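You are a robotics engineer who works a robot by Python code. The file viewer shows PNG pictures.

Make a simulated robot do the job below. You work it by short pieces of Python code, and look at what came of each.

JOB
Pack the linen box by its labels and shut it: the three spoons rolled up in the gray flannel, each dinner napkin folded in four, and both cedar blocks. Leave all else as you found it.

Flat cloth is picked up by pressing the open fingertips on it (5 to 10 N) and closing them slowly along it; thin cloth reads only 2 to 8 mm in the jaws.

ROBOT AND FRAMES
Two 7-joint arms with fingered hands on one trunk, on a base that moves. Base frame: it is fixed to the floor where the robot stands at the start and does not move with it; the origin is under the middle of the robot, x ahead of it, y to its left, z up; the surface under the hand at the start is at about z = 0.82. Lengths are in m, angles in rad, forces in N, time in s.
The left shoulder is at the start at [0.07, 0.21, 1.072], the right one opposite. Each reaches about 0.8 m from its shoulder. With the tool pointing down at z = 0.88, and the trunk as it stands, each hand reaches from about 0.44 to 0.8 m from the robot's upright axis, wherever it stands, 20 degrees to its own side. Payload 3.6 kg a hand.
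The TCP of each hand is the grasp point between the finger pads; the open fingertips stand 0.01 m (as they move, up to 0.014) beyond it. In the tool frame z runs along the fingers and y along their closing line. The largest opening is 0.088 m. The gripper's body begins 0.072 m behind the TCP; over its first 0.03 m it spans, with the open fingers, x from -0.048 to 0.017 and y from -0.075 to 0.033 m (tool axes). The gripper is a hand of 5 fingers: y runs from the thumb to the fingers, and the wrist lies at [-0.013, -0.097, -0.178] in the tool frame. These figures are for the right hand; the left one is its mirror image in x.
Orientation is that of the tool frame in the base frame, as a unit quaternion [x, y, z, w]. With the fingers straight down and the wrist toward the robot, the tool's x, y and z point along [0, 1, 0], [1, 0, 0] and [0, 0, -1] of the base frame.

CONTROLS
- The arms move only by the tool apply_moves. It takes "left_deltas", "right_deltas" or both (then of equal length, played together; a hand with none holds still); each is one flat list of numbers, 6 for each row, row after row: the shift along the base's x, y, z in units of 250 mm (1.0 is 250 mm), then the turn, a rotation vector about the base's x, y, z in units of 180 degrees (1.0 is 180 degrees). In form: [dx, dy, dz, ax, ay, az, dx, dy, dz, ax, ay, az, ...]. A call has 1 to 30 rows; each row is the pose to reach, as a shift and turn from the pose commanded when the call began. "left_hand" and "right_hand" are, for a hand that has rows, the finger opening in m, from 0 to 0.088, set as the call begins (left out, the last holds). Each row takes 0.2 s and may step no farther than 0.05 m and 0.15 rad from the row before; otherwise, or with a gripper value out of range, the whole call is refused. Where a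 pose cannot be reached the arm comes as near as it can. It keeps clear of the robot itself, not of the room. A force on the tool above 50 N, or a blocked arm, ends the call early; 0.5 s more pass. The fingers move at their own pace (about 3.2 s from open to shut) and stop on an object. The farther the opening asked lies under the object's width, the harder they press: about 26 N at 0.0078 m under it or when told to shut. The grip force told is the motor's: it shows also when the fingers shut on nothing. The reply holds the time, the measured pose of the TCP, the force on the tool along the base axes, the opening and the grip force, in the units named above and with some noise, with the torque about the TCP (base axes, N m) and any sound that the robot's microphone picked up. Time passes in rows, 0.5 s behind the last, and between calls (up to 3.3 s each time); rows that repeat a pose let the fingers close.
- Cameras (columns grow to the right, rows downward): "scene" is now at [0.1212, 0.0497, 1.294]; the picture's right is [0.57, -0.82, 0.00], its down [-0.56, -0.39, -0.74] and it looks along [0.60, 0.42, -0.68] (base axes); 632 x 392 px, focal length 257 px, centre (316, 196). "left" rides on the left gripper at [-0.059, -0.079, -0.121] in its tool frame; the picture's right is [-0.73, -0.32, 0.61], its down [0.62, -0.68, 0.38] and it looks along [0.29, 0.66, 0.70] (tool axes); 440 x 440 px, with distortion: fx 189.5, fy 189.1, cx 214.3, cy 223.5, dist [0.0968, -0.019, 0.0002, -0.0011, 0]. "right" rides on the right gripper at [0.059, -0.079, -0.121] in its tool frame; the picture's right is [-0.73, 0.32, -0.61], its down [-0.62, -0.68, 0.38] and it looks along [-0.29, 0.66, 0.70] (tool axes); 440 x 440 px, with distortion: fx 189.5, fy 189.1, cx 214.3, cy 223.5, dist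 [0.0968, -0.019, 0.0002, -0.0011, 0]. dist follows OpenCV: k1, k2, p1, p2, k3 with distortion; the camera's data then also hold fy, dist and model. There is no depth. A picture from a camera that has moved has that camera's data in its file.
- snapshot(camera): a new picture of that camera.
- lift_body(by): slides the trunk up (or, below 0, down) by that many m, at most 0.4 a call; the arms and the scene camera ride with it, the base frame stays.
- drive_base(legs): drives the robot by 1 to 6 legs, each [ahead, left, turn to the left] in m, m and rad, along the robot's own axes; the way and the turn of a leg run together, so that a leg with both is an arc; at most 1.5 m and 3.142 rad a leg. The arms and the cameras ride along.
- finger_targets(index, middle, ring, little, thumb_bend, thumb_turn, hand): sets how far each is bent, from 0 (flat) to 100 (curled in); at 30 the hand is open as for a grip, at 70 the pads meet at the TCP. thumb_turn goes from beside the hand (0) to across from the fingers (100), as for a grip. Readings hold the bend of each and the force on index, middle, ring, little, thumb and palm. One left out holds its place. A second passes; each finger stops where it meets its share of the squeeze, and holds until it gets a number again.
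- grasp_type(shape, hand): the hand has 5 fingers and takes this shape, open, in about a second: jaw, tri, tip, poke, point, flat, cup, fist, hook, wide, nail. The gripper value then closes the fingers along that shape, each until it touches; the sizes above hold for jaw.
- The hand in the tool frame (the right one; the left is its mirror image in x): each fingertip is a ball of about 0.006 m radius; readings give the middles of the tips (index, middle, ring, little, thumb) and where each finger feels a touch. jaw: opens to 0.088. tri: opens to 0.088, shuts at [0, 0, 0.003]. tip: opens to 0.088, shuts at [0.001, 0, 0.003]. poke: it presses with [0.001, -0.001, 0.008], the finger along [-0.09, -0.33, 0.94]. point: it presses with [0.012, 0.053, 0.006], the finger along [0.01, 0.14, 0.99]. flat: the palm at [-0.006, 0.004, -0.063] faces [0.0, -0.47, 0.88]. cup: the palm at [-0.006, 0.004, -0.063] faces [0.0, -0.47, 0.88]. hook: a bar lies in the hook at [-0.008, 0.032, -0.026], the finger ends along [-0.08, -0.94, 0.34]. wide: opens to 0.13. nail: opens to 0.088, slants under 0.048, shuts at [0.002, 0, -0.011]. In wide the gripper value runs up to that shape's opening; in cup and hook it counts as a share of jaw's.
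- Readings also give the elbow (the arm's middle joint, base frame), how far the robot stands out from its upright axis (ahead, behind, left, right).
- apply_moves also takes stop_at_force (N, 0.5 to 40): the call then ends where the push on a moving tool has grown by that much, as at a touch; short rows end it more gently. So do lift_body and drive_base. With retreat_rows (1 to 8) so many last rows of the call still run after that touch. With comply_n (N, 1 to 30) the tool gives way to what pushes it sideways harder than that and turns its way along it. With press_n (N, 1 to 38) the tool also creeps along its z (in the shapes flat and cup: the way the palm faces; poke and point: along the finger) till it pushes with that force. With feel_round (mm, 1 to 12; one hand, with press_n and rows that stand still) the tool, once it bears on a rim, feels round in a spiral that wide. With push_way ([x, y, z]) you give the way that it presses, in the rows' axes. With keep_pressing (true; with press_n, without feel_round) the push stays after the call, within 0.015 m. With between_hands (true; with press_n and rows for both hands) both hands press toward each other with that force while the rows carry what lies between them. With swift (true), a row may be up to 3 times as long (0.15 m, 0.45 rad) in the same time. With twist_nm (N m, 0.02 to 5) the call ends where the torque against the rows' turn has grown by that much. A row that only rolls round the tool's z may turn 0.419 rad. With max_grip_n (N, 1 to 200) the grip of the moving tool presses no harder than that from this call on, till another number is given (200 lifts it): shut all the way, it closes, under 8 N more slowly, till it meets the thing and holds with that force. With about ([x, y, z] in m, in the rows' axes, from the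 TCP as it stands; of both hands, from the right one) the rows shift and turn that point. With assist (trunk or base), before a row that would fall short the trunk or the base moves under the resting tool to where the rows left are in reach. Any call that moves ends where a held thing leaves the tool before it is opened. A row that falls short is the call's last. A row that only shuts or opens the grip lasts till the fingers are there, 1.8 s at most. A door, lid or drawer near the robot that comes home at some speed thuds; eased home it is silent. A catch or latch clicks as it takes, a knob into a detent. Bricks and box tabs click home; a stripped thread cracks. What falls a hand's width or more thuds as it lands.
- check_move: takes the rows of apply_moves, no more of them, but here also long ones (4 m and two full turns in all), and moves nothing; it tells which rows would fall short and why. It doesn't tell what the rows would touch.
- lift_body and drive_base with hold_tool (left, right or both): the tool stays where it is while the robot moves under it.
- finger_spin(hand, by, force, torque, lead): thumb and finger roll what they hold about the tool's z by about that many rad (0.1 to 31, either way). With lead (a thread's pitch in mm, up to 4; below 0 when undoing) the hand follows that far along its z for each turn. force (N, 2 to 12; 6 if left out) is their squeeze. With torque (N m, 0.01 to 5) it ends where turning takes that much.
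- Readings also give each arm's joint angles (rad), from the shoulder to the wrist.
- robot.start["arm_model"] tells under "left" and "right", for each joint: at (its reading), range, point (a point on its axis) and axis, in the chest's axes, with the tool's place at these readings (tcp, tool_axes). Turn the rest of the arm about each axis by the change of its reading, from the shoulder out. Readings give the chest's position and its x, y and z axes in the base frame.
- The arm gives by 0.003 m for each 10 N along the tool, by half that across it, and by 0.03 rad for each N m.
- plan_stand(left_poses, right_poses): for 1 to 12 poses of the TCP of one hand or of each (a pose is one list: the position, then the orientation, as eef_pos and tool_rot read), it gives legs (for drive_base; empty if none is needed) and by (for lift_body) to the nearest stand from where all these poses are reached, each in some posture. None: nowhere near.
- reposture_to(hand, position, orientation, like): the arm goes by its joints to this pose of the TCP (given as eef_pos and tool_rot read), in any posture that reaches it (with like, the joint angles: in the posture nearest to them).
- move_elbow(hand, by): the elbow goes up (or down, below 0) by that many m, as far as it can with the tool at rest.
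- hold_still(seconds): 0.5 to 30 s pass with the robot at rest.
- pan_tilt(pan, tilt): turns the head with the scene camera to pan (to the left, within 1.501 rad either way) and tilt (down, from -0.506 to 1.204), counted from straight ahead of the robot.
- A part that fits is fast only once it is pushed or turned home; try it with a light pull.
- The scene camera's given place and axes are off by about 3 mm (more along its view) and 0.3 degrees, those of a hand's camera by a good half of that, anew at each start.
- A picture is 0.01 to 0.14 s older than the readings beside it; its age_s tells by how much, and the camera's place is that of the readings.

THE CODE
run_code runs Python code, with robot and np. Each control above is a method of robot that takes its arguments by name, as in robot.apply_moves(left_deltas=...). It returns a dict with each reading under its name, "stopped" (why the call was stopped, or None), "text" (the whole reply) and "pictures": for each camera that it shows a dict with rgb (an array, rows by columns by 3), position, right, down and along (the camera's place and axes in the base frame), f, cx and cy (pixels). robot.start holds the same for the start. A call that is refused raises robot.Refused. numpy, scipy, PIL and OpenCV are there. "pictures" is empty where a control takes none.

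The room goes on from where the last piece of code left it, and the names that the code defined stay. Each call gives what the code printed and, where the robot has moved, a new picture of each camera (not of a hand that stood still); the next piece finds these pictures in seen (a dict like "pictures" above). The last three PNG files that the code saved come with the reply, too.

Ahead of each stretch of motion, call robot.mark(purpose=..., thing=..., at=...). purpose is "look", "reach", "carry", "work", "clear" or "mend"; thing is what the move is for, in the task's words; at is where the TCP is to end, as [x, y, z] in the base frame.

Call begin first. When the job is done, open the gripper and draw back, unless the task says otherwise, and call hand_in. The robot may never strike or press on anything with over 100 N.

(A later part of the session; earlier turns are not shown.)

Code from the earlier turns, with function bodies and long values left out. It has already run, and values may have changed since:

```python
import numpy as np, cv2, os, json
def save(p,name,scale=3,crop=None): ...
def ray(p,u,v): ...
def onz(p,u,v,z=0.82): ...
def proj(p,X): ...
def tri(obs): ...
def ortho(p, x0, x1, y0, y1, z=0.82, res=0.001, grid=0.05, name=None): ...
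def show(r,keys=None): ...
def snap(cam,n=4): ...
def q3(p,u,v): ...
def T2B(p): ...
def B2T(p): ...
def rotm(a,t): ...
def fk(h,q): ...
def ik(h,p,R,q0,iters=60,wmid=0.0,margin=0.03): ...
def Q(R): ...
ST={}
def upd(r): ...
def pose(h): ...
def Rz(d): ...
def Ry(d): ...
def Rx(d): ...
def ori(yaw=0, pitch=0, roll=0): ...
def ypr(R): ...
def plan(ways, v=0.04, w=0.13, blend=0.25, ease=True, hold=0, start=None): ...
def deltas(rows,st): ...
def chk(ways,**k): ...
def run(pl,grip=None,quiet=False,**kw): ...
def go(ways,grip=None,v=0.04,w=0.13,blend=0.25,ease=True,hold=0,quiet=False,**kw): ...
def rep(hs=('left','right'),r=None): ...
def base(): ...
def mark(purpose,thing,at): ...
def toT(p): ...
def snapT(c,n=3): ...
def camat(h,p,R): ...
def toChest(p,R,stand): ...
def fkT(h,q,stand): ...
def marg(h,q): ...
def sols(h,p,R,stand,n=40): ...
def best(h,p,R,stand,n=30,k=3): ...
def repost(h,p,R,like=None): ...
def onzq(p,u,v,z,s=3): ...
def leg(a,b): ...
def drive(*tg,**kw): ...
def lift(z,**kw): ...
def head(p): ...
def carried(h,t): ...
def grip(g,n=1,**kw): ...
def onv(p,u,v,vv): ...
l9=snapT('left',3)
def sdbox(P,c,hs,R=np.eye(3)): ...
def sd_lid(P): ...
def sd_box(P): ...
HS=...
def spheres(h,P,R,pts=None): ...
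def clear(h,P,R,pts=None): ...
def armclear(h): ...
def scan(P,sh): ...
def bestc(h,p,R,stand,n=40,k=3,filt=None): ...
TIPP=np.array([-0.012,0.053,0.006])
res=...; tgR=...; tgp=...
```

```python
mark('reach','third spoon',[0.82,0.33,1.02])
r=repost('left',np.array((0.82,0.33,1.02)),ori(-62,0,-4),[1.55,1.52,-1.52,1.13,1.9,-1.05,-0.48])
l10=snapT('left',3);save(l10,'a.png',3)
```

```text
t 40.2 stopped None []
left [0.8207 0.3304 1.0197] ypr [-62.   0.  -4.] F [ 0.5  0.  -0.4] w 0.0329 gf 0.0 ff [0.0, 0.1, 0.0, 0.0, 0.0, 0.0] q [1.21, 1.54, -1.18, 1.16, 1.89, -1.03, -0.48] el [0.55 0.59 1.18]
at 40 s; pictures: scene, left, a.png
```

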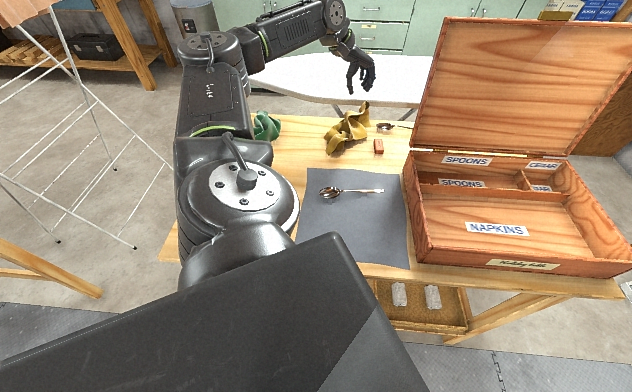

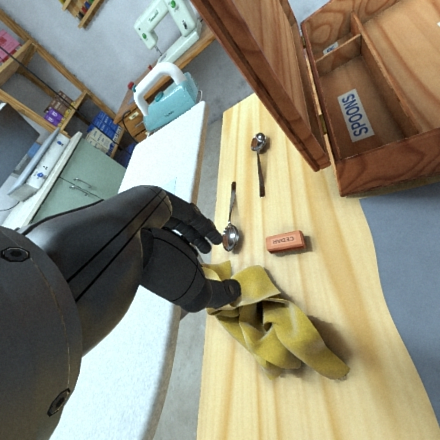

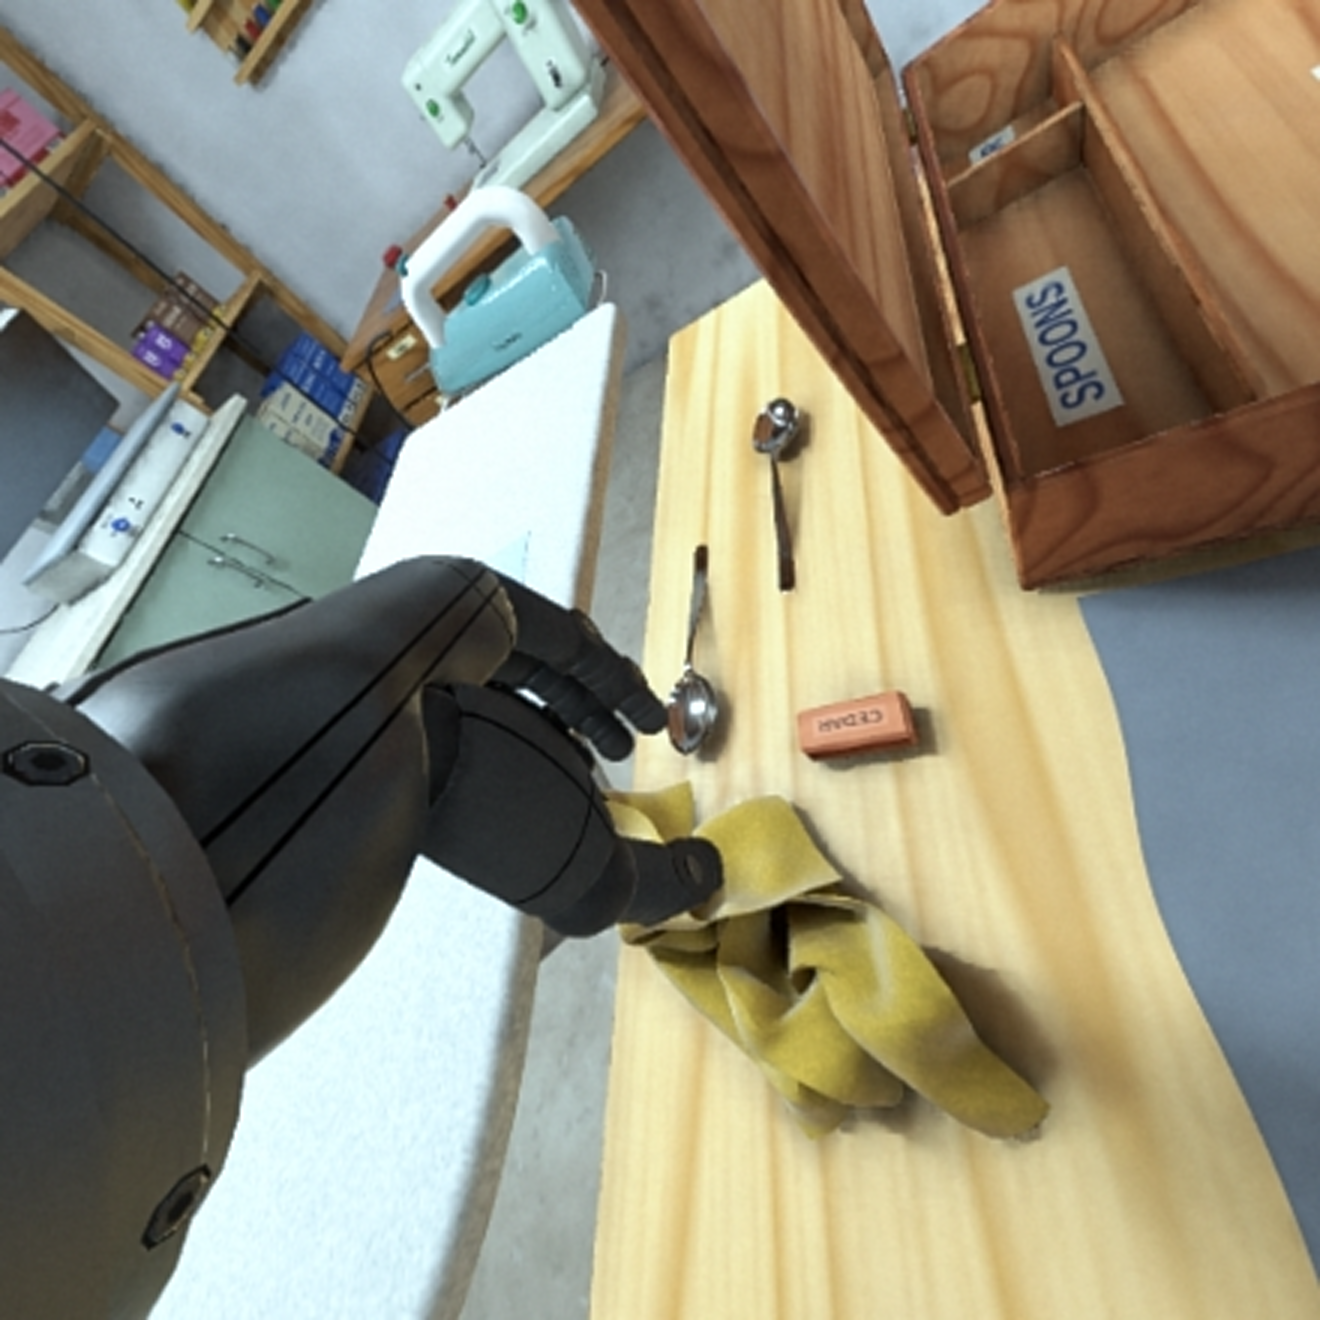

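```python
print('sp3 tail',onzq(l10,788,590,0.824),'neck',onzq(l10,774,455,0.837),'bowl',onzq(l10,775,425,0.837))
print('sp2 tail',onzq(l10,701,546,0.824),'neck',onzq(l10,689,670,0.837),'tip',onzq(l10,686,755,0.838))
print('cedar',tri([q3(l10,800,712),q3(l9,740,498)]),[onzq(l10,u,v,0.842) for u,v in [(800,712),(900,692),(912,735),(808,755)]])
print('box corner',onzq(l10,1022,590,0.82),'lid',tri([q3(l10,950,514),q3(l9,933,336)]))
def shape(h,s):
    r=upd(robot.grasp_type(shape=s,hand=h));print(s,ST[h+'_fingertips'],ST[h+'_bend']);return r
mark('reach','third spoon',[0.832,0.25,0.91])
shape('left','point')
r=drive((0.058,0.35,-60.5))
r=lift(1.085)
```

```text
sp3 tail [0.8538 0.1292 0.824 ] neck [0.8557 0.0077 0.837 ] bowl [ 0.8542 -0.0249  0.837 ]
sp2 tail [0.9257 0.0593 0.824 ] neck [0.9241 0.1832 0.837 ] tip [0.9231 0.2476 0.838 ]
cedar (array([0.8453, 0.2317, 0.8362]), [0.0014756970251715406, 0.0014756970251713832]) [array([0.8439, 0.2328, 0.842 ]), array([0.7894, 0.231 , 0.842 ]), array([0.787, 0.256, 0.842]), array([0.8409, 0.2599, 0.842 ])]
box corner [0.7268 0.1721 0.82  ] lid (array([0.748 , 0.1741, 0.9012]), [0.0007020872031514281, 0.0007020872031513469])
point [[-0.0104, 0.0536, -0.0001], [0.0079, -0.0055, -0.0446], [0.0213, -0.0094, -0.0465], [0.0326, -0.0101, -0.0504], [-0.0161, 0.0279, -0.0214]] [28.0, 97.0, 96.0, 95.0, 98.0, 59.0]
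t 43.8 stopped None []
left [0.8323 0.2539 1.0191] ypr [-61.6   0.   -4. ] F [-0.4 -0.4  0.2] w 0.0 gf 0.1 ff [0.0, 0.0, 0.0, 0.1, 0.0, 0.1] q [1.21, 1.54, -1.18, 1.16, 1.89, -1.03, -0.47] el [0.56 0.51 1.18]
right [ 0.089  -0.1502  0.9426] ypr [-15.4  20.4   0. ] F [-0.2 -0.4 -0.9] w 0.0878 gf 0.0 ff [0.0, 0.0, 0.0, 0.1, 0.1, 0.1] q [1.78, 1.04, -1.99, 2.0, 1.52, -1.02, 0.18] el [-0.22 -0.09  1.21]
base [  0.062   0.349 -60.415   1.192]
t 45.8 stopped None []
left [0.8318 0.2544 0.9124] ypr [-61.6   0.   -4. ] F [0.5 0.2 0.2] w 0.0 gf 0.1 ff [0.1, 0.0, 0.0, 0.0, 0.0, 0.0] q [1.21, 1.54, -1.18, 1.16, 1.89, -1.03, -0.47] el [0.56 0.51 1.08]
right [ 0.0882 -0.1498  0.8358] ypr [-15.4  20.3  -0. ] F [ 0.2 -0.6 -0.9] w 0.0878 gf 0.0 ff [0.0, 0.0, 0.1, 0.0, 0.0, 0.0] q [1.79, 1.04, -1.99, 2.0, 1.52, -1.02, 0.18] el [-0.22 -0.09  1.11]
base [  0.062   0.349 -60.415   1.085]
at 46 s; pictures: scene, right, left
```

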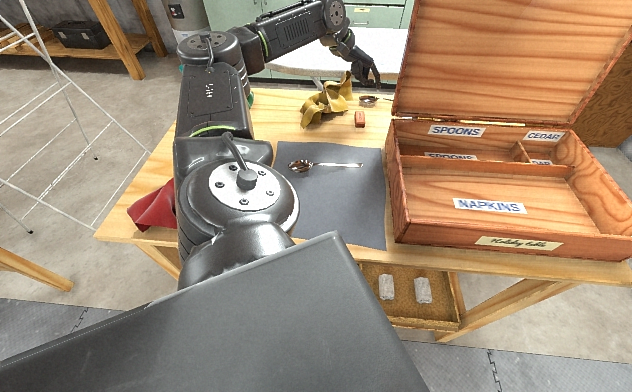

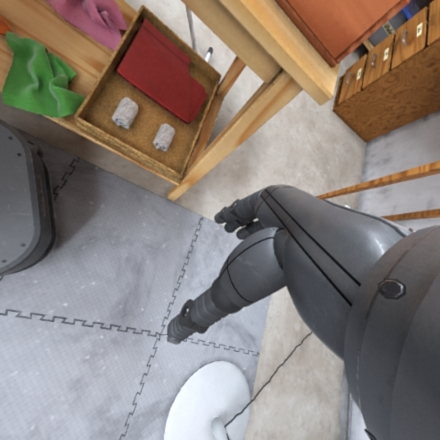

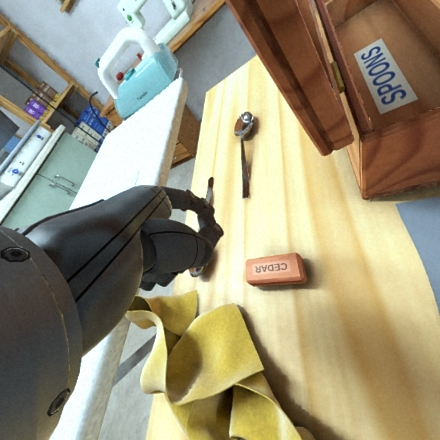

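```python
l11=snapT('left',3);ortho(l11,0.7,0.98,-0.08,0.32,z=0.826,res=0.0004,grid=0.02,name='a.png');save(l11,'b.png',6,(180,80,340,300))
TIPP=np.array(ST['left_fingertips'][0])
def tipw(p,R): return (np.array(p)-R@TIPP,R)
Rd=ori(-64,0,-6)
wd=[tipw((0.854,0.115,0.85),Rd),tipw((0.854,0.115,0.831),Rd),tipw((0.80,0.16,0.831),Rd),tipw((0.755,0.21,0.831),Rd),tipw((0.738,0.28,0.831),ori(-55,0,-3)),tipw((0.738,0.41,0.831),ori(-45,0,0))]
chk({'left':wd},v=0.03)
q=np.array(ST['left_joint angles'])
for p,R in wd:
    q,e,a=ik('left',*toChest(p,R,base()),q);P,R_,pts=fkT('left',q,base());print(q.round(2),round(e,4),clear('left',P,R_,pts))
```

```text
every row is in reach
left fingertips at the last pose, as now bent (base frame): [[0.687, 0.49, 0.832], [0.653, 0.542, 0.879], [0.659, 0.553, 0.884], [0.665, 0.561, 0.887], [0.663, 0.504, 0.854]]
[ 1.2   1.24 -1.2   0.87  1.88 -0.98 -0.55] 0.0001 (np.float64(0.02575088091452781), 2)
[ 1.16  1.22 -1.2   0.85  1.91 -0.95 -0.58] 0.0 (np.float64(0.025741375437030693), 2)
[ 1.02  1.52 -1.24  1.32  1.95 -0.78 -0.41] 0.0 (np.float64(0.03887268610419657), 7)
[ 0.94  1.75 -1.3   1.6   2.04 -0.63 -0.41] 0.0 (np.float64(0.0587158237560067), 10)
[ 0.86  1.99 -1.39  1.83  1.96 -0.42 -0.24] 0.0002 (np.float64(0.12012678109777498), 10)
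[ 1.01  2.24 -1.66  1.86  2.12 -0.36 -0.47] 0.0 (np.float64(0.2472360539193127), 10)
at 46 s; pictures: scene, a.png, b.png
```

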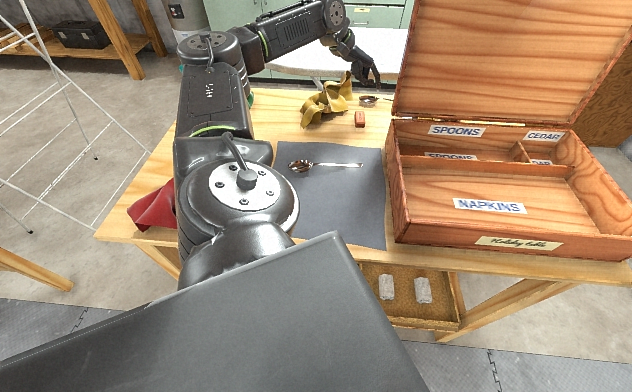

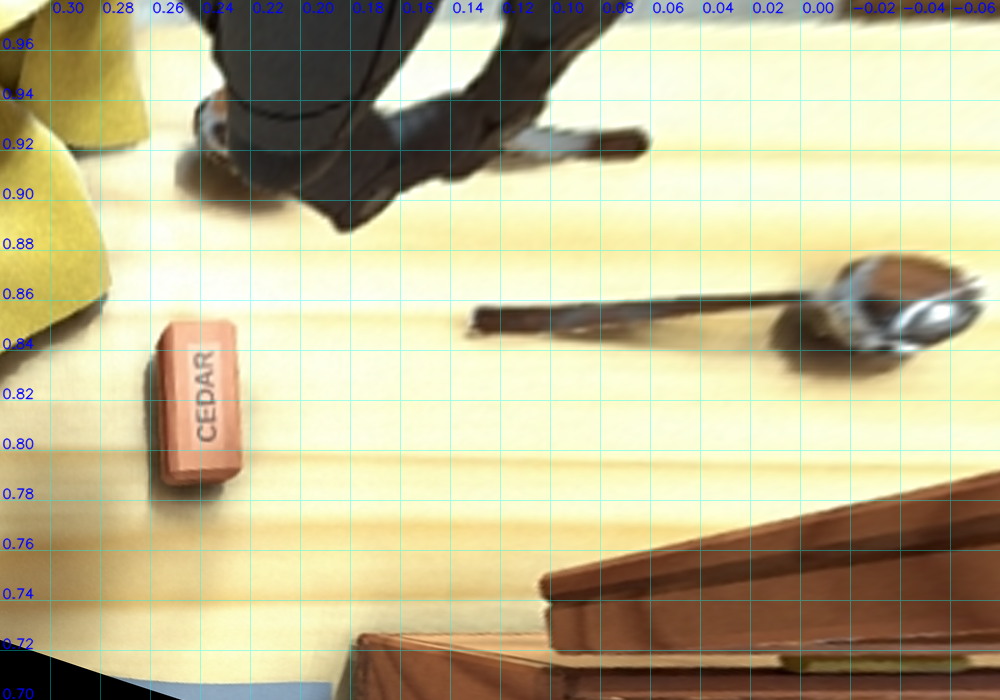

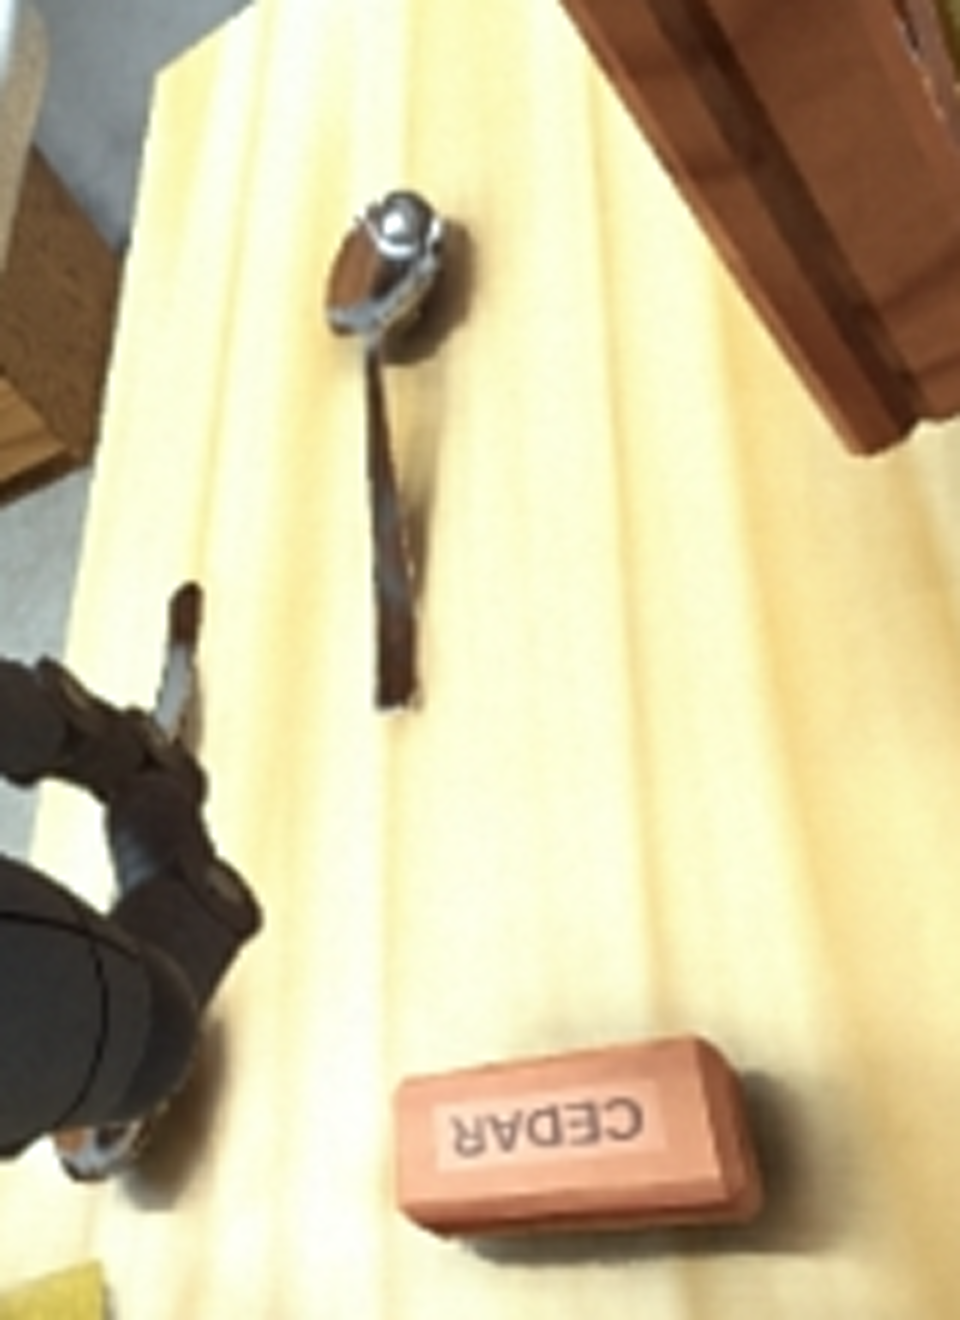

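```python
mark('reach','third spoon',tipw((0.8525,0.113,0.831),Rd)[0])
r=go({'left':[tipw((0.856,0.135,0.865),Rd),tipw((0.8525,0.113,0.84),Rd)]},v=0.025)
r=go({'left':[tipw((0.8525,0.113,0.824),Rd)]},v=0.003,ease=False,stop_at_force=3)
p,R=pose('left');print('tip',p+R@np.array(ST['left_fingertips'][0]),armclear('left'))
l12=snapT('left',2);save(l12,'a.png',6,(150,120,310,300))
```

```text
t 47.5 stopped None ["left joints allow a turn about the tool's z of: [0.349, -1.92]"]
left [0.8394 0.1648 0.8389] ypr [-63.9  -0.2  -6.2] F [ 0.1 -0.2  0.2] w 0.0 gf 0.0 ff [0.0, 0.0, 0.0, 0.0, 0.0, 0.1] q [1.15, 1.24, -1.17, 0.88, 1.88, -0.96, -0.55] el [0.58 0.43 1.04]
t 49.5 stopped stopped in row 6 (left hand): the force on the tool changed by as much as was asked; the commanded pose now lies on the row's line, as far along as the tool got ["left joints allow a turn about the tool's z of: [0.349, -1.92]", "stopped in row 6 (left hand): the force on the tool changed by as much as was asked; the commanded pose now lies on the row's line, as far along as the tool got"]
left [0.8388 0.1649 0.8261] ypr [-63.9   0.2  -6. ] F [ 0.6 -0.4  1.7] w 0.0806 gf 0.0 ff [1.1, 0.1, 0.0, 0.1, 0.1, 0.0] q [1.12, 1.22, -1.16, 0.87, 1.89, -0.94, -0.57] el [0.58 0.42 1.03]
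tip [0.8519 0.1114 0.8282] (np.float64(0.024911667870495972), 2)
at 50 s; pictures: scene, left, a.png
```

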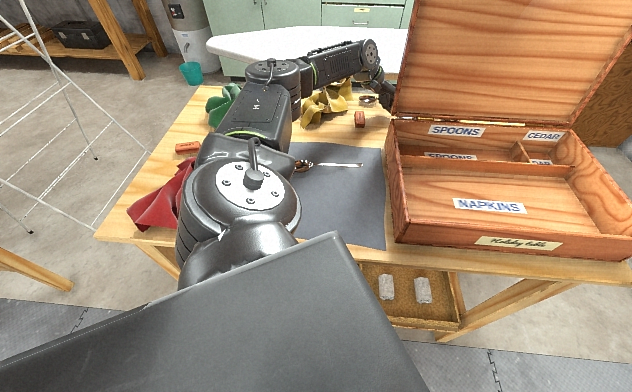

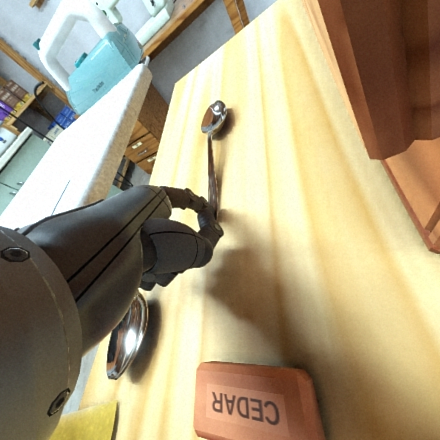

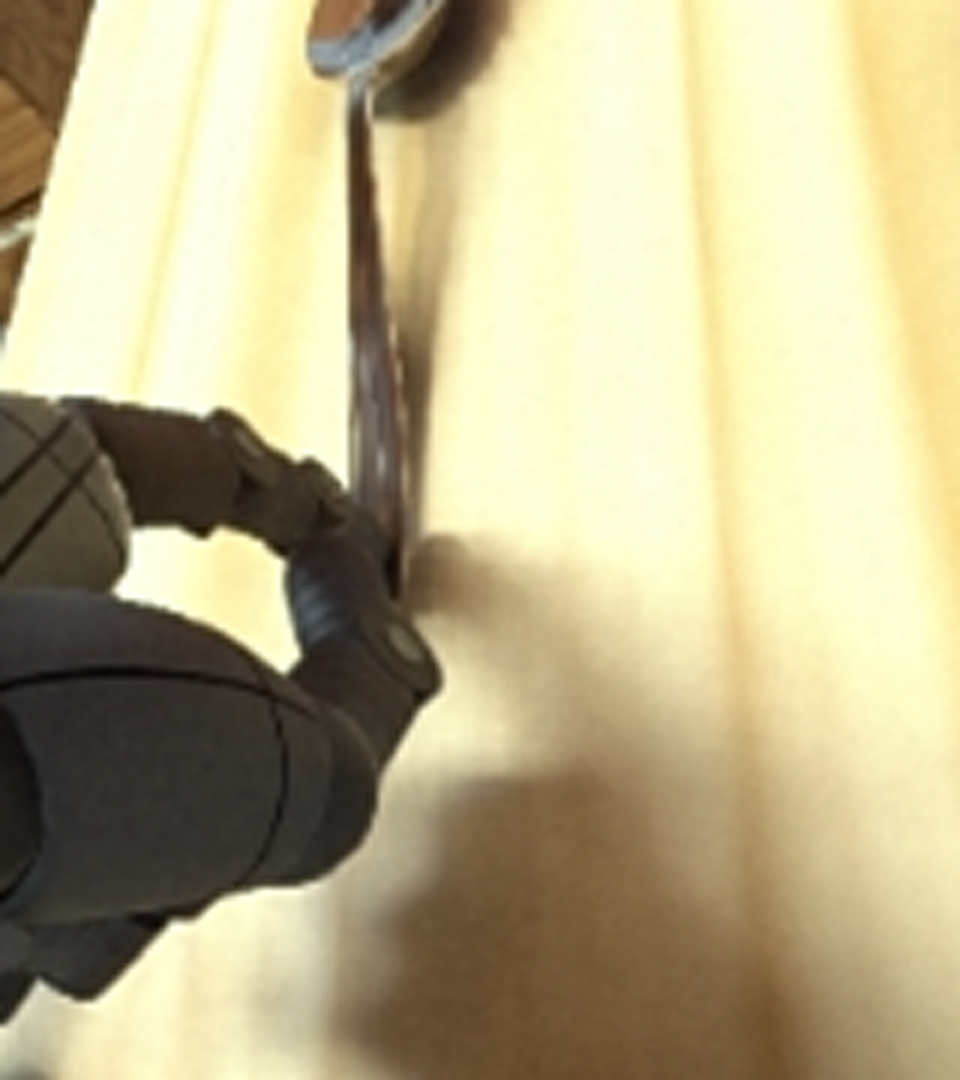

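```python
zt=0.828
mark('work','third spoon',tipw((0.738,0.41,zt),ori(-45,0,0))[0])
r=go({'left':[tipw((0.825,0.14,zt),Rd),tipw((0.79,0.178,zt),Rd)]},v=0.012,press_n=3)
p,R=pose('left');print('tip',p+R@np.array(ST['left_fingertips'][0]),armclear('left'))
l12=snapT('left',2);ortho(l12,0.68,0.98,-0.08,0.32,z=0.826,res=0.0004,grid=0.02,name='a.png');
```

```text
t 52.0 stopped None ["left joints allow a turn about the tool's z of: [0.873, -1.396]"]
left [0.7763 0.2282 0.8217] ypr [-64.2  -0.5  -5.8] F [ 1.5 -2.2  4.3] w 0.0 gf 0.1 ff [4.6, 0.1, 0.0, 0.0, 0.0, 0.1] q [0.92, 1.59, -1.21, 1.4, 2.01, -0.69, -0.45] el [0.55 0.52 1.07]
tip [0.7901 0.1741 0.824 ] (np.float64(0.04600224933020383), 7)
at 52 s; pictures: scene, left, a.png
```

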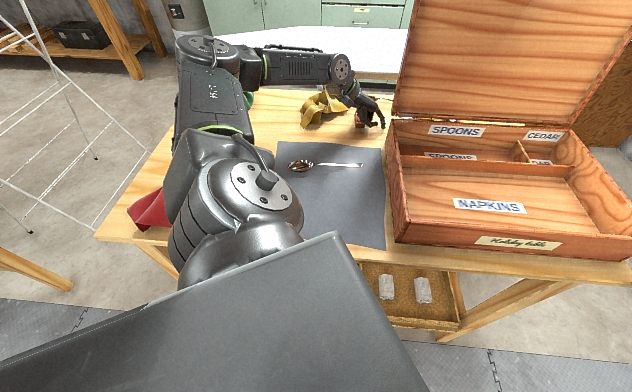

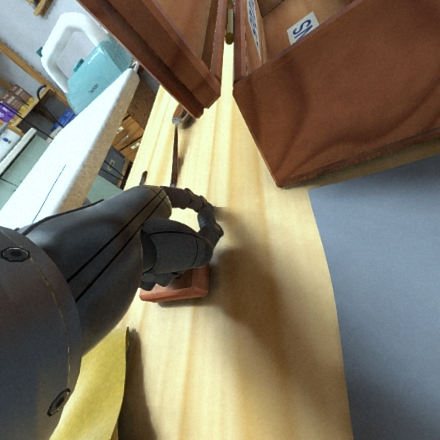

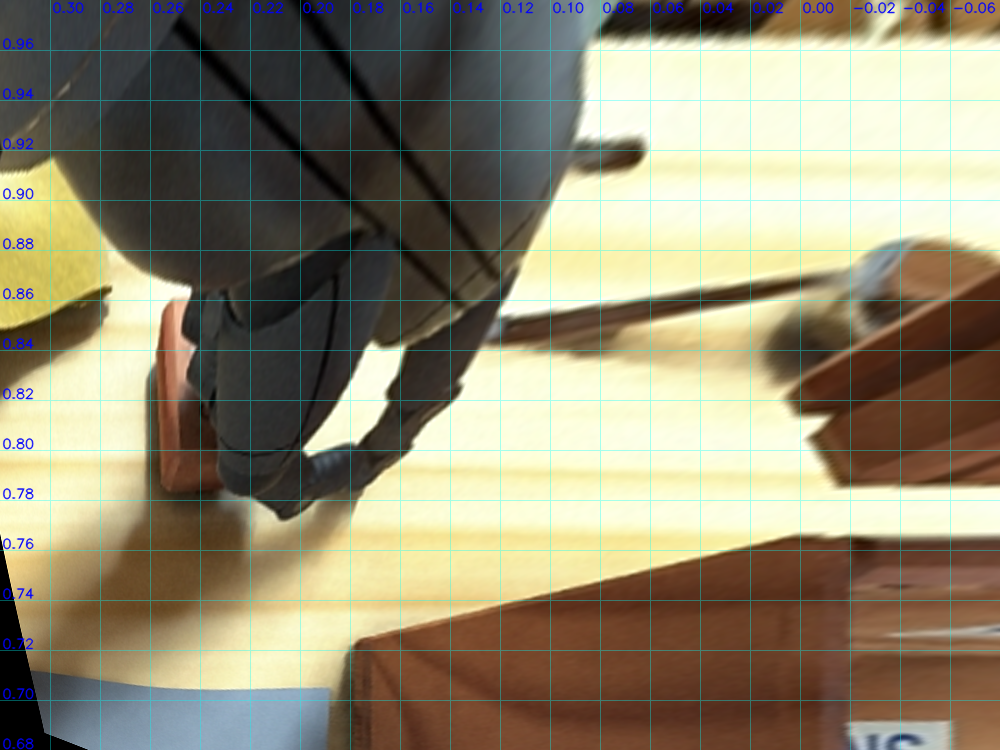

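```python
mark('mend','third spoon',tipw((0.848,0.103,0.83),Rd)[0])
r=go({'left':[tipw((0.80,0.168,0.848),Rd),tipw((0.845,0.135,0.855),Rd)]},v=0.025)
l12=snapT('left',3);ortho(l12,0.78,0.94,-0.08,0.2,z=0.823,res=0.00025,grid=0.01,name='a.png');save(l12,'b.png',6,(150,80,310,300))
```

```text
t 53.6 stopped None ["left joints allow a turn about the tool's z of: [0.349, -1.396]"]
left [0.8316 0.1881 0.8525] ypr [-64.2   0.2  -6.3] F [-0.4  0.  -0.2] w 0.0806 gf 0.0 ff [0.0, 0.0, 0.0, 0.0, 0.0, 0.0] q [1.07, 1.32, -1.08, 0.99, 1.87, -0.98, -0.52] el [0.58 0.45 1.04]
at 54 s; pictures: scene, left, a.png, b.png
```

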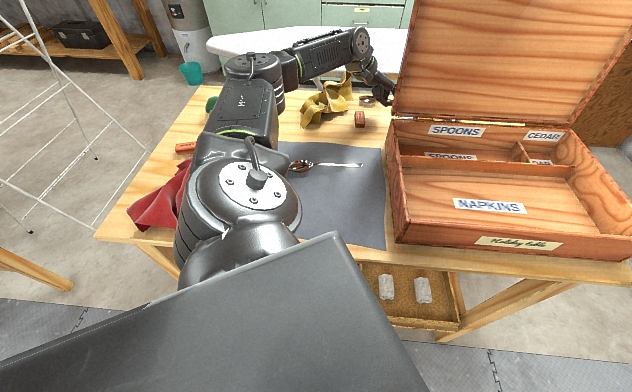

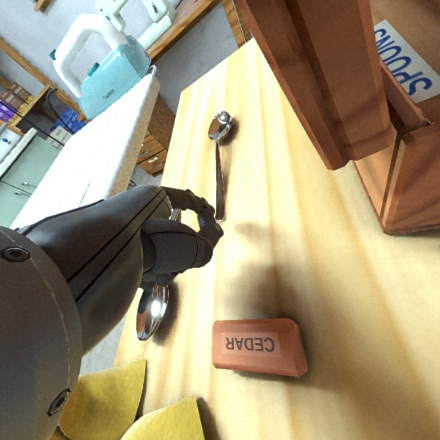

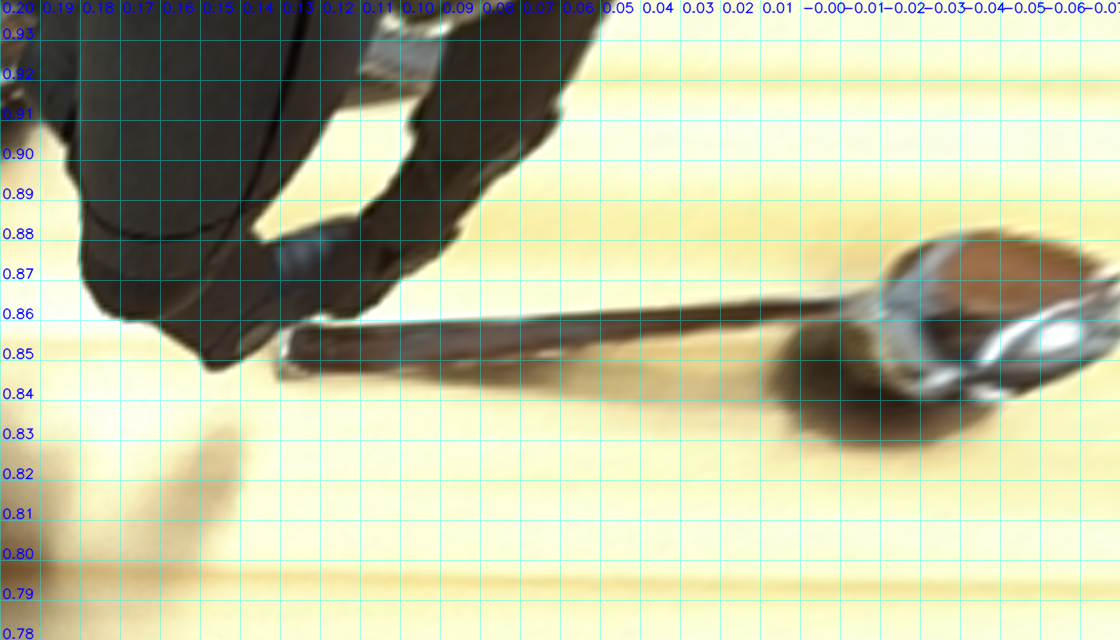

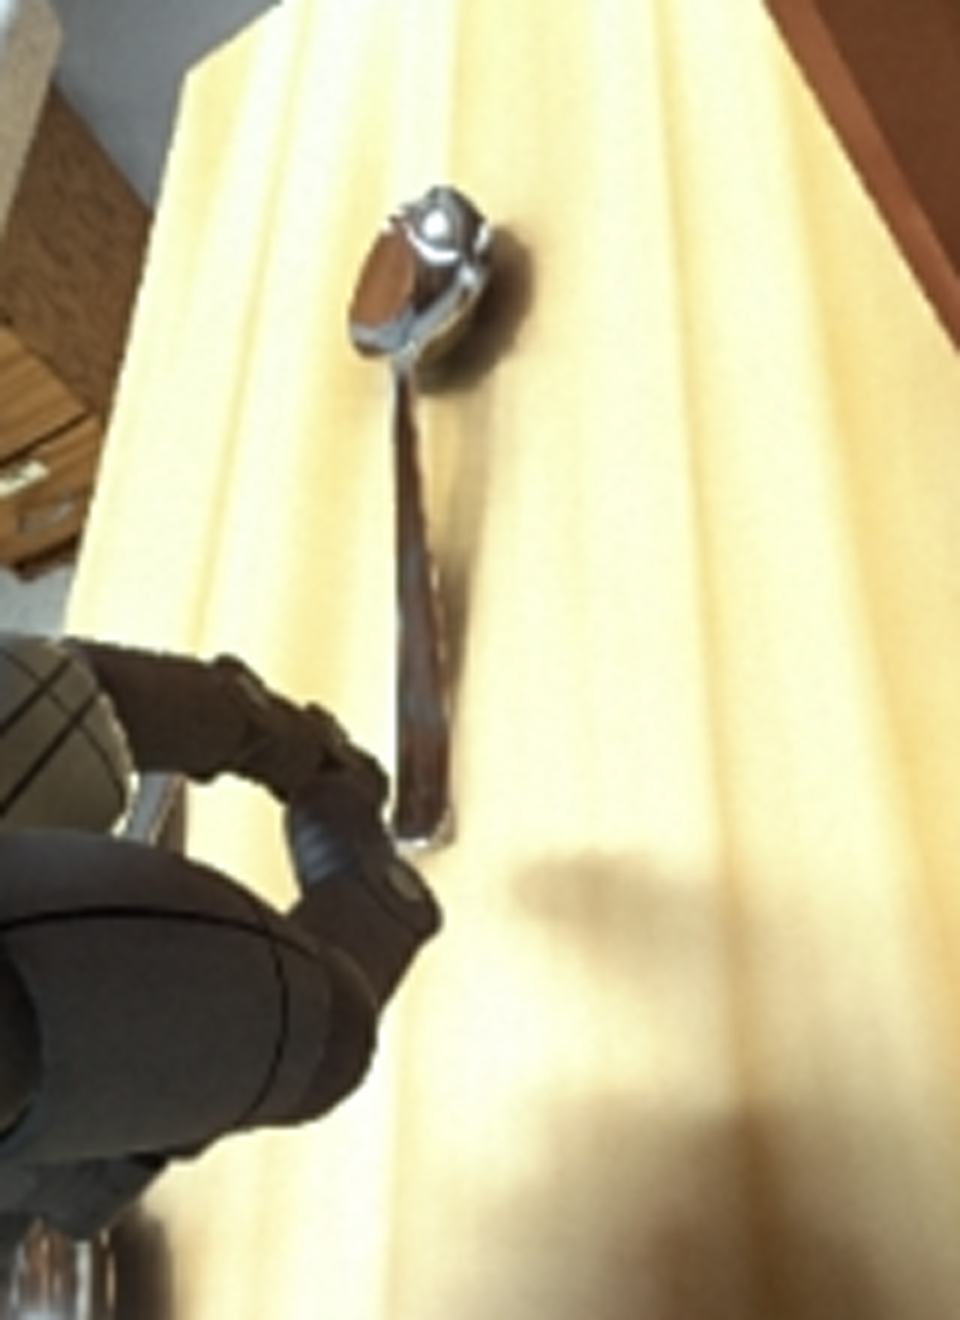

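```python
r=go({'left':[tipw((0.8525,0.108,0.845),Rd),tipw((0.8525,0.103,0.831),Rd)]},v=0.012)
r=run({'left':[pose('left')]*5},press_n=6)
p,R=pose('left');print('tip',p+R@np.array(ST['left_fingertips'][0]))
mark('work','third spoon',p+[0,0.03,0])
r=go({'left':[(p+[0,0.03,-0.001],R)]},v=0.006,press_n=6)
p,R=pose('left');print('tip',p+R@np.array(ST['left_fingertips'][0]))
l12=snapT('left',3);ortho(l12,0.78,0.94,-0.08,0.2,z=0.823,res=0.00025,grid=0.01,name='a.png');
```

```text
t 55.1 stopped None ["left joints allow a turn about the tool's z of: [0.175, -1.92]"]
left [0.839  0.1547 0.8296] ypr [-63.7   0.1  -6. ] F [ 0.6 -0.2 -0.2] w 0.0806 gf 0.0 ff [0.1, 0.1, 0.0, 0.0, 0.0, 0.0] q [1.09, 1.19, -1.07, 0.85, 1.82, -0.96, -0.54] el [0.58 0.42 1.03]
t 56.4 stopped None ["left joints allow a turn about the tool's z of: [0.175, -1.92]"]
left [0.8388 0.1536 0.8261] ypr [-63.6  -0.3  -5.9] F [0.7 1.1 3.8] w 0.0 gf 0.1 ff [3.8, 0.0, 0.0, 0.0, 0.0, 0.0] q [1.08, 1.18, -1.06, 0.84, 1.82, -0.95, -0.55] el [0.58 0.42 1.03]
tip [0.8514 0.1006 0.8274]
t 58.5 stopped None ["left joints allow a turn about the tool's z of: [0.349, -2.094]"]
left [0.8381 0.1813 0.8234] ypr [-63.7  -1.   -6. ] F [ 0.5 -2.5  9.4] w 0.0 gf 0.1 ff [9.2, 0.1, 0.0, 0.0, 0.1, 0.0] q [1.0, 1.26, -1.04, 0.91, 1.9, -0.92, -0.59] el [0.58 0.44 1.03]
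tip [0.8512 0.1265 0.8268]
at 59 s; pictures: scene, left, a.png
```

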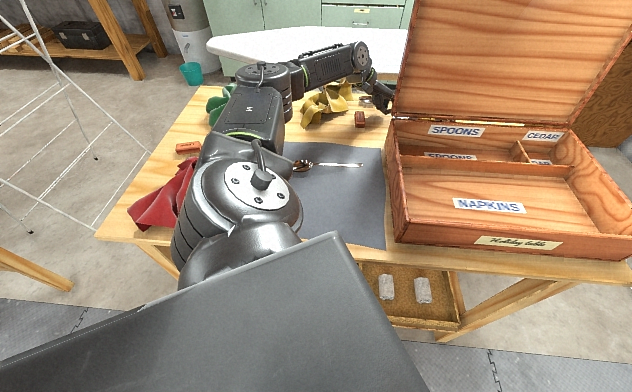

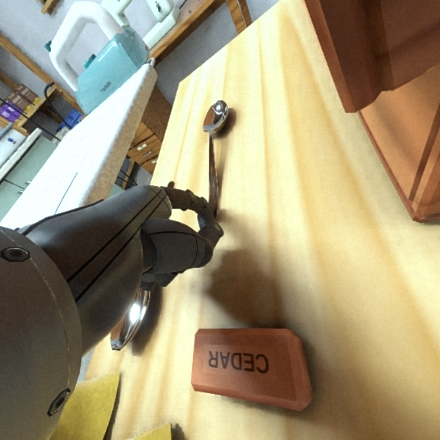

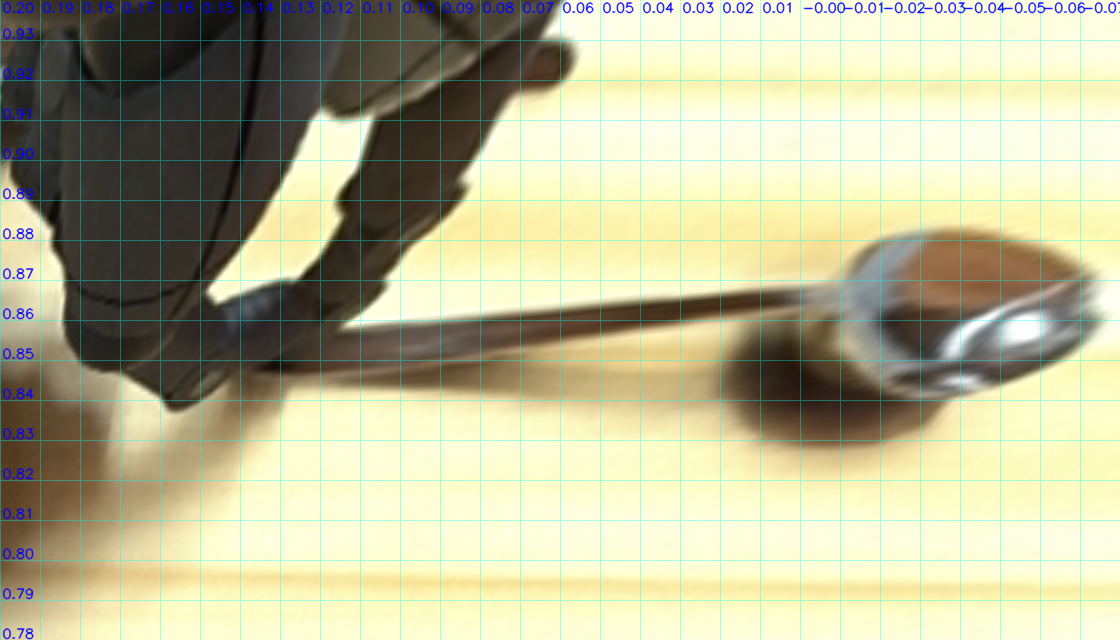

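```python
p,R=pose('left')
r=go({'left':[(p+[-0.004,0.025,-0.002],R)]},v=0.006,press_n=9)
p,R=pose('left');print('tip',p+R@np.array(ST['left_fingertips'][0]))
l12=snapT('left',3);ortho(l12,0.78,0.94,-0.08,0.2,z=0.823,res=0.00025,grid=0.01,name='a.png');
```

```text
t 60.9 stopped None ["left joints allow a turn about the tool's z of: [0.349, -1.571]"]
left [0.8339 0.2057 0.8238] ypr [-63.8  -1.4  -6.2] F [-0.1 -1.8 12.3] w 0.0 gf 0.1 ff [11.4, 0.0, 0.0, 0.0, 0.0, 0.1] q [0.93, 1.34, -1.02, 0.98, 1.97, -0.89, -0.61] el [0.57 0.46 1.04]
tip [0.847  0.1531 0.8261]
at 61 s; pictures: scene, left, a.png
```

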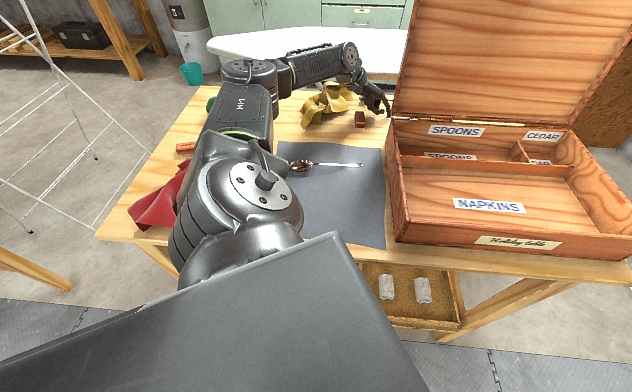

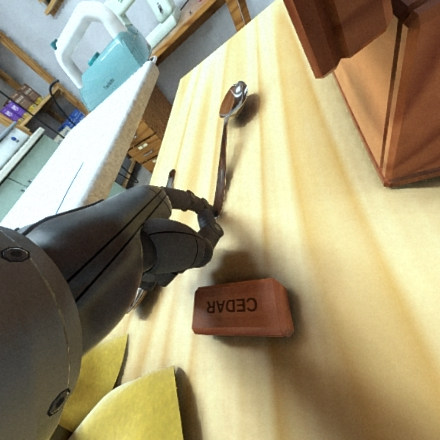

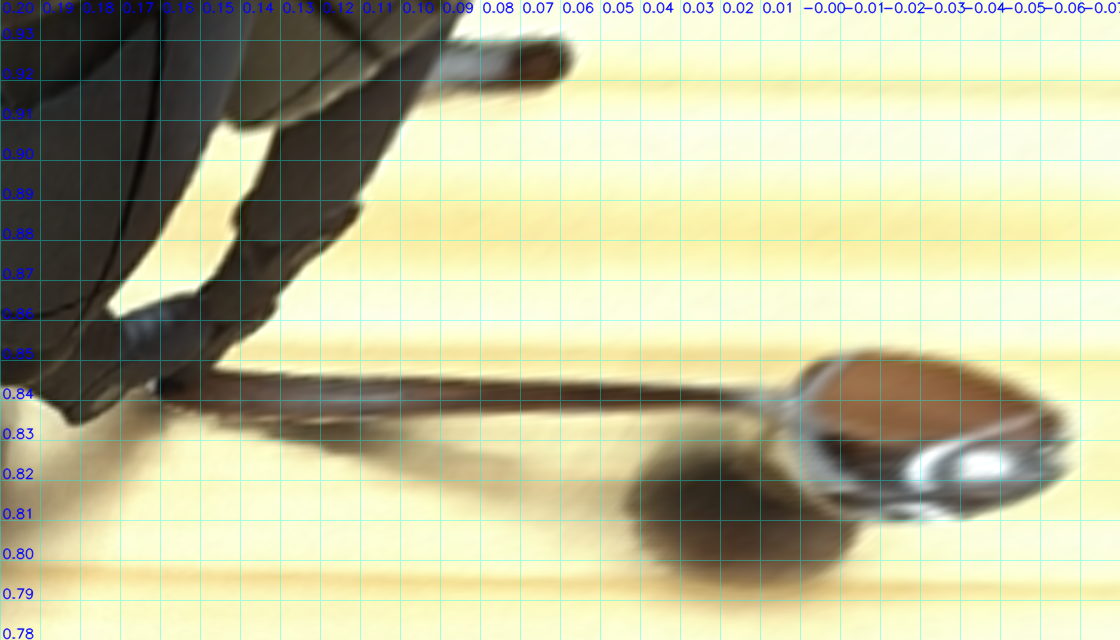

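```python
p,R=pose('left')
r=go({'left':[(p+[-0.025,0.028,-0.002],R),(p+[-0.055,0.046,-0.002],R)]},v=0.007,press_n=8)
p,R=pose('left');print('tip',p+R@np.array(ST['left_fingertips'][0]))
l12=snapT('left',3);ortho(l12,0.70,0.94,-0.02,0.3,z=0.823,res=0.0003,grid=0.02,name='a.png');
```

```text
t 64.2 stopped None ["left joints allow a turn about the tool's z of: [0.698, -1.396]"]
left [0.7808 0.2529 0.8224] ypr [-63.6  -0.8  -5.8] F [ 3.2 -1.9  7.9] w 0.0806 gf 0.0 ff [8.3, 0.0, 0.0, 0.0, 0.1, 0.0] q [0.76, 1.64, -1.11, 1.39, 2.14, -0.66, -0.56] el [0.55 0.53 1.08]
tip [0.7928 0.2013 0.8243]
at 64 s; pictures: scene, left, a.png
```

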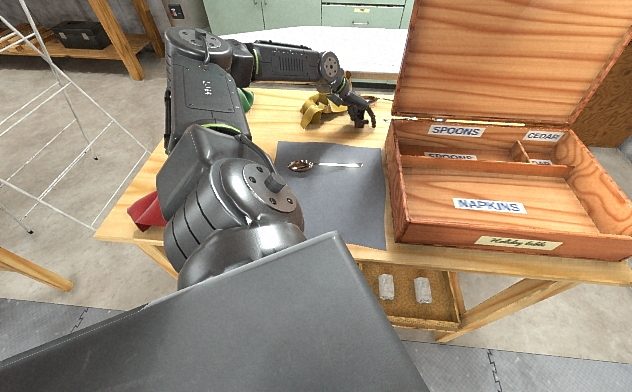

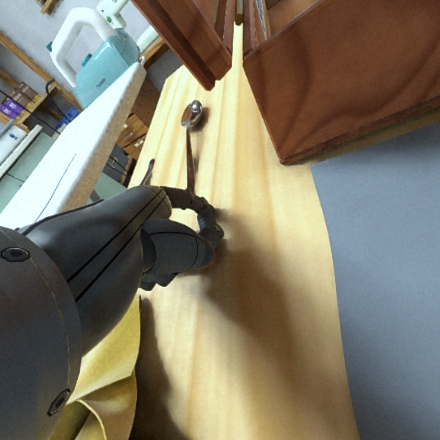

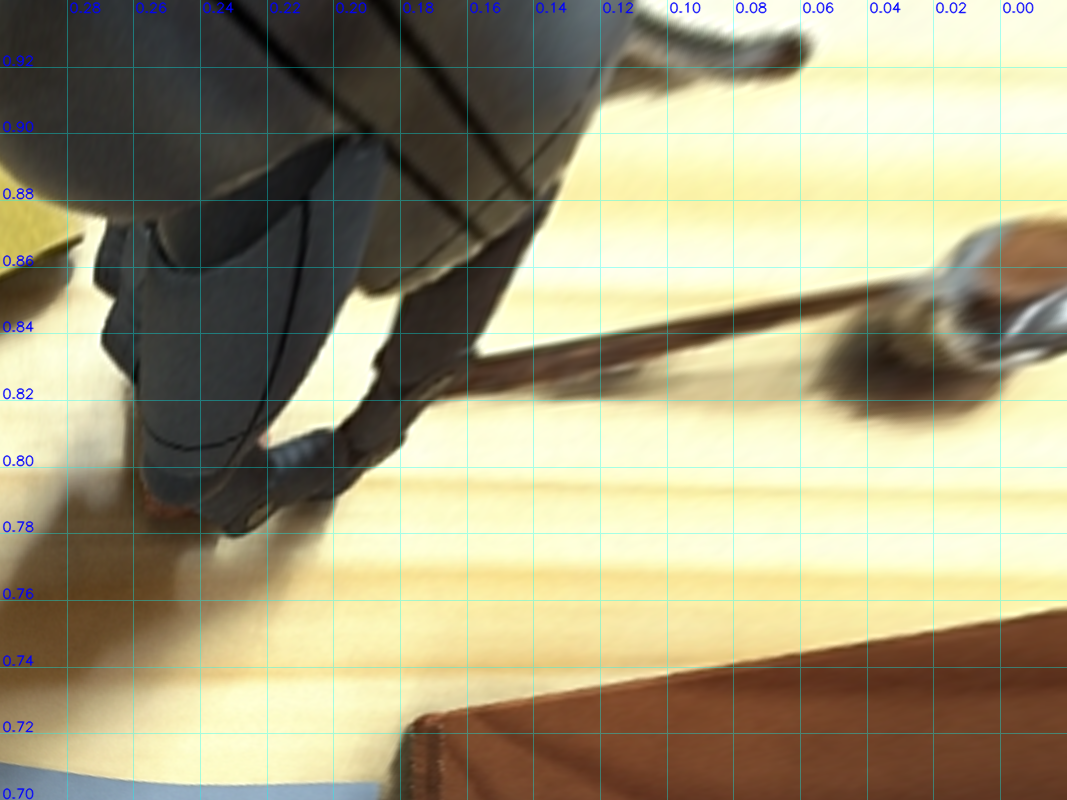

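```python
print([onz(l12,u,v,z).round(3) for u,v,z in [(187,128,0.837),(190.5,180,0.826),(193,114,0.837)]])
b=base();sh=Rz(b[2])@np.array([0.068,0.208,0])+[b[0],b[1],b[3]-0.004];print(sh)
def scan2(P,sh,yaws,cl=0.008):
    res=[]
    for yw in yaws:
        for pt in (-10,0,10,20,30):
            for ro in (0,-8,-15,-22,-30):
                R=ori(yw,pt,ro);W=P+R@HS[0,:3];d=np.linalg.norm(W-sh)
                pts=np.array([sh,sh,sh,(sh+W)/2+[0,0.05,0],W,W,W])
                c=clear('left',P,R,pts)
                if d<0.592 and c[0]>cl: res.append((abs(yw-5)+abs(ro+8)*1.5+0.5*abs(pt),yw,pt,ro,round(float(d),3),round(float(c[0]),3),c[1]))
    for x in sorted(res)[:8]: print('  ',x)
for P in ([0.828,0.125,0.83],[0.826,0.145,0.83],[0.825,0.18,0.832]):
    print(P);scan2(np.array(P),sh,(5,-5,-15,-25,-35,-45))
```

```text
[array([0.837, 0.059, 0.837]), array([0.826, 0.15 , 0.826]), array([0.831, 0.033, 0.837])]
[0.276  0.3926 1.0808]
[0.828, 0.125, 0.83]
[0.826, 0.145, 0.83]
   (46.0, -5, 30, -22, 0.589, 0.008, 3)
   (48.0, 5, 30, -30, 0.568, 0.008, 3)
   (58.0, -5, 30, -30, 0.587, 0.016, 3)
   (76.0, -45, -10, -22, 0.533, 0.012, 2)
   (78.0, -35, -10, -30, 0.522, 0.01, 2)
   (83.0, -45, 0, -30, 0.572, 0.016, 2)
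   (88.0, -45, -10, -30, 0.546, 0.024, 2)
[0.825, 0.18, 0.832]
   (35.0, -25, -10, -8, 0.476, 0.009, 2)
   (36.0, 5, 30, -22, 0.564, 0.012, 3)
   (45.0, -35, -10, -8, 0.488, 0.018, 2)
   (45.5, -25, -10, -15, 0.481, 0.011, 2)
   (46.0, -5, 30, -22, 0.579, 0.014, 2)
   (47.0, -25, -10, 0, 0.473, 0.013, 2)
   (48.0, 5, 30, -30, 0.559, 0.021, 2)
   (50.0, -45, 0, -8, 0.526, 0.014, 2)
at 64 s; pictures: none, as the robot has not moved
```

```python
mark('mend','third spoon',tipw((0.803,0.138,0.8275),Rd)[0])
w=[tipw((0.797,0.195,0.85),Rd),tipw((0.853,0.145,0.85),Rd),tipw((0.853,0.14,0.8275),Rd)]
r=go({'left':w},v=[0.02,0.03,0.012],blend=0.15)
w=[tipw((0.804,0.136,0.8275),Rd),tipw((0.808,0.14,0.852),Rd)]
r=go({'left':w},v=[0.01,0.015],blend=0.05)
l12=snapT('left',3);ortho(l12,0.70,0.94,-0.02,0.3,z=0.823,res=0.0003,grid=0.02,name='a.png');save(l12,'b.png',6,(150,80,310,300))
```

```text
t 66.2 stopped None ["left joints allow a turn about the tool's z of: [0.349, -1.571]"]
left [0.8384 0.1944 0.8239] ypr [-64.2   0.7  -6.1] F [0.  1.2 4.4] w 0.0806 gf 0.0 ff [4.2, 0.0, 0.1, 0.0, 0.0, 0.0] q [0.93, 1.26, -0.92, 0.9, 1.84, -0.99, -0.6] el [0.57 0.44 1.02]
t 68.4 stopped None ["left joints allow a turn about the tool's z of: [0.698, -1.222]"]
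left [0.7946 0.1913 0.8491] ypr [-64.    0.5  -5.9] F [ 0.1 -0.1 -0.4] w 0.0806 gf 0.1 ff [0.0, 0.0, 0.0, 0.0, 0.1, 0.1] q [0.84, 1.44, -0.92, 1.26, 1.82, -0.89, -0.35] el [0.57 0.49 1.05]
at 68 s; pictures: scene, left, a.png, b.png
```

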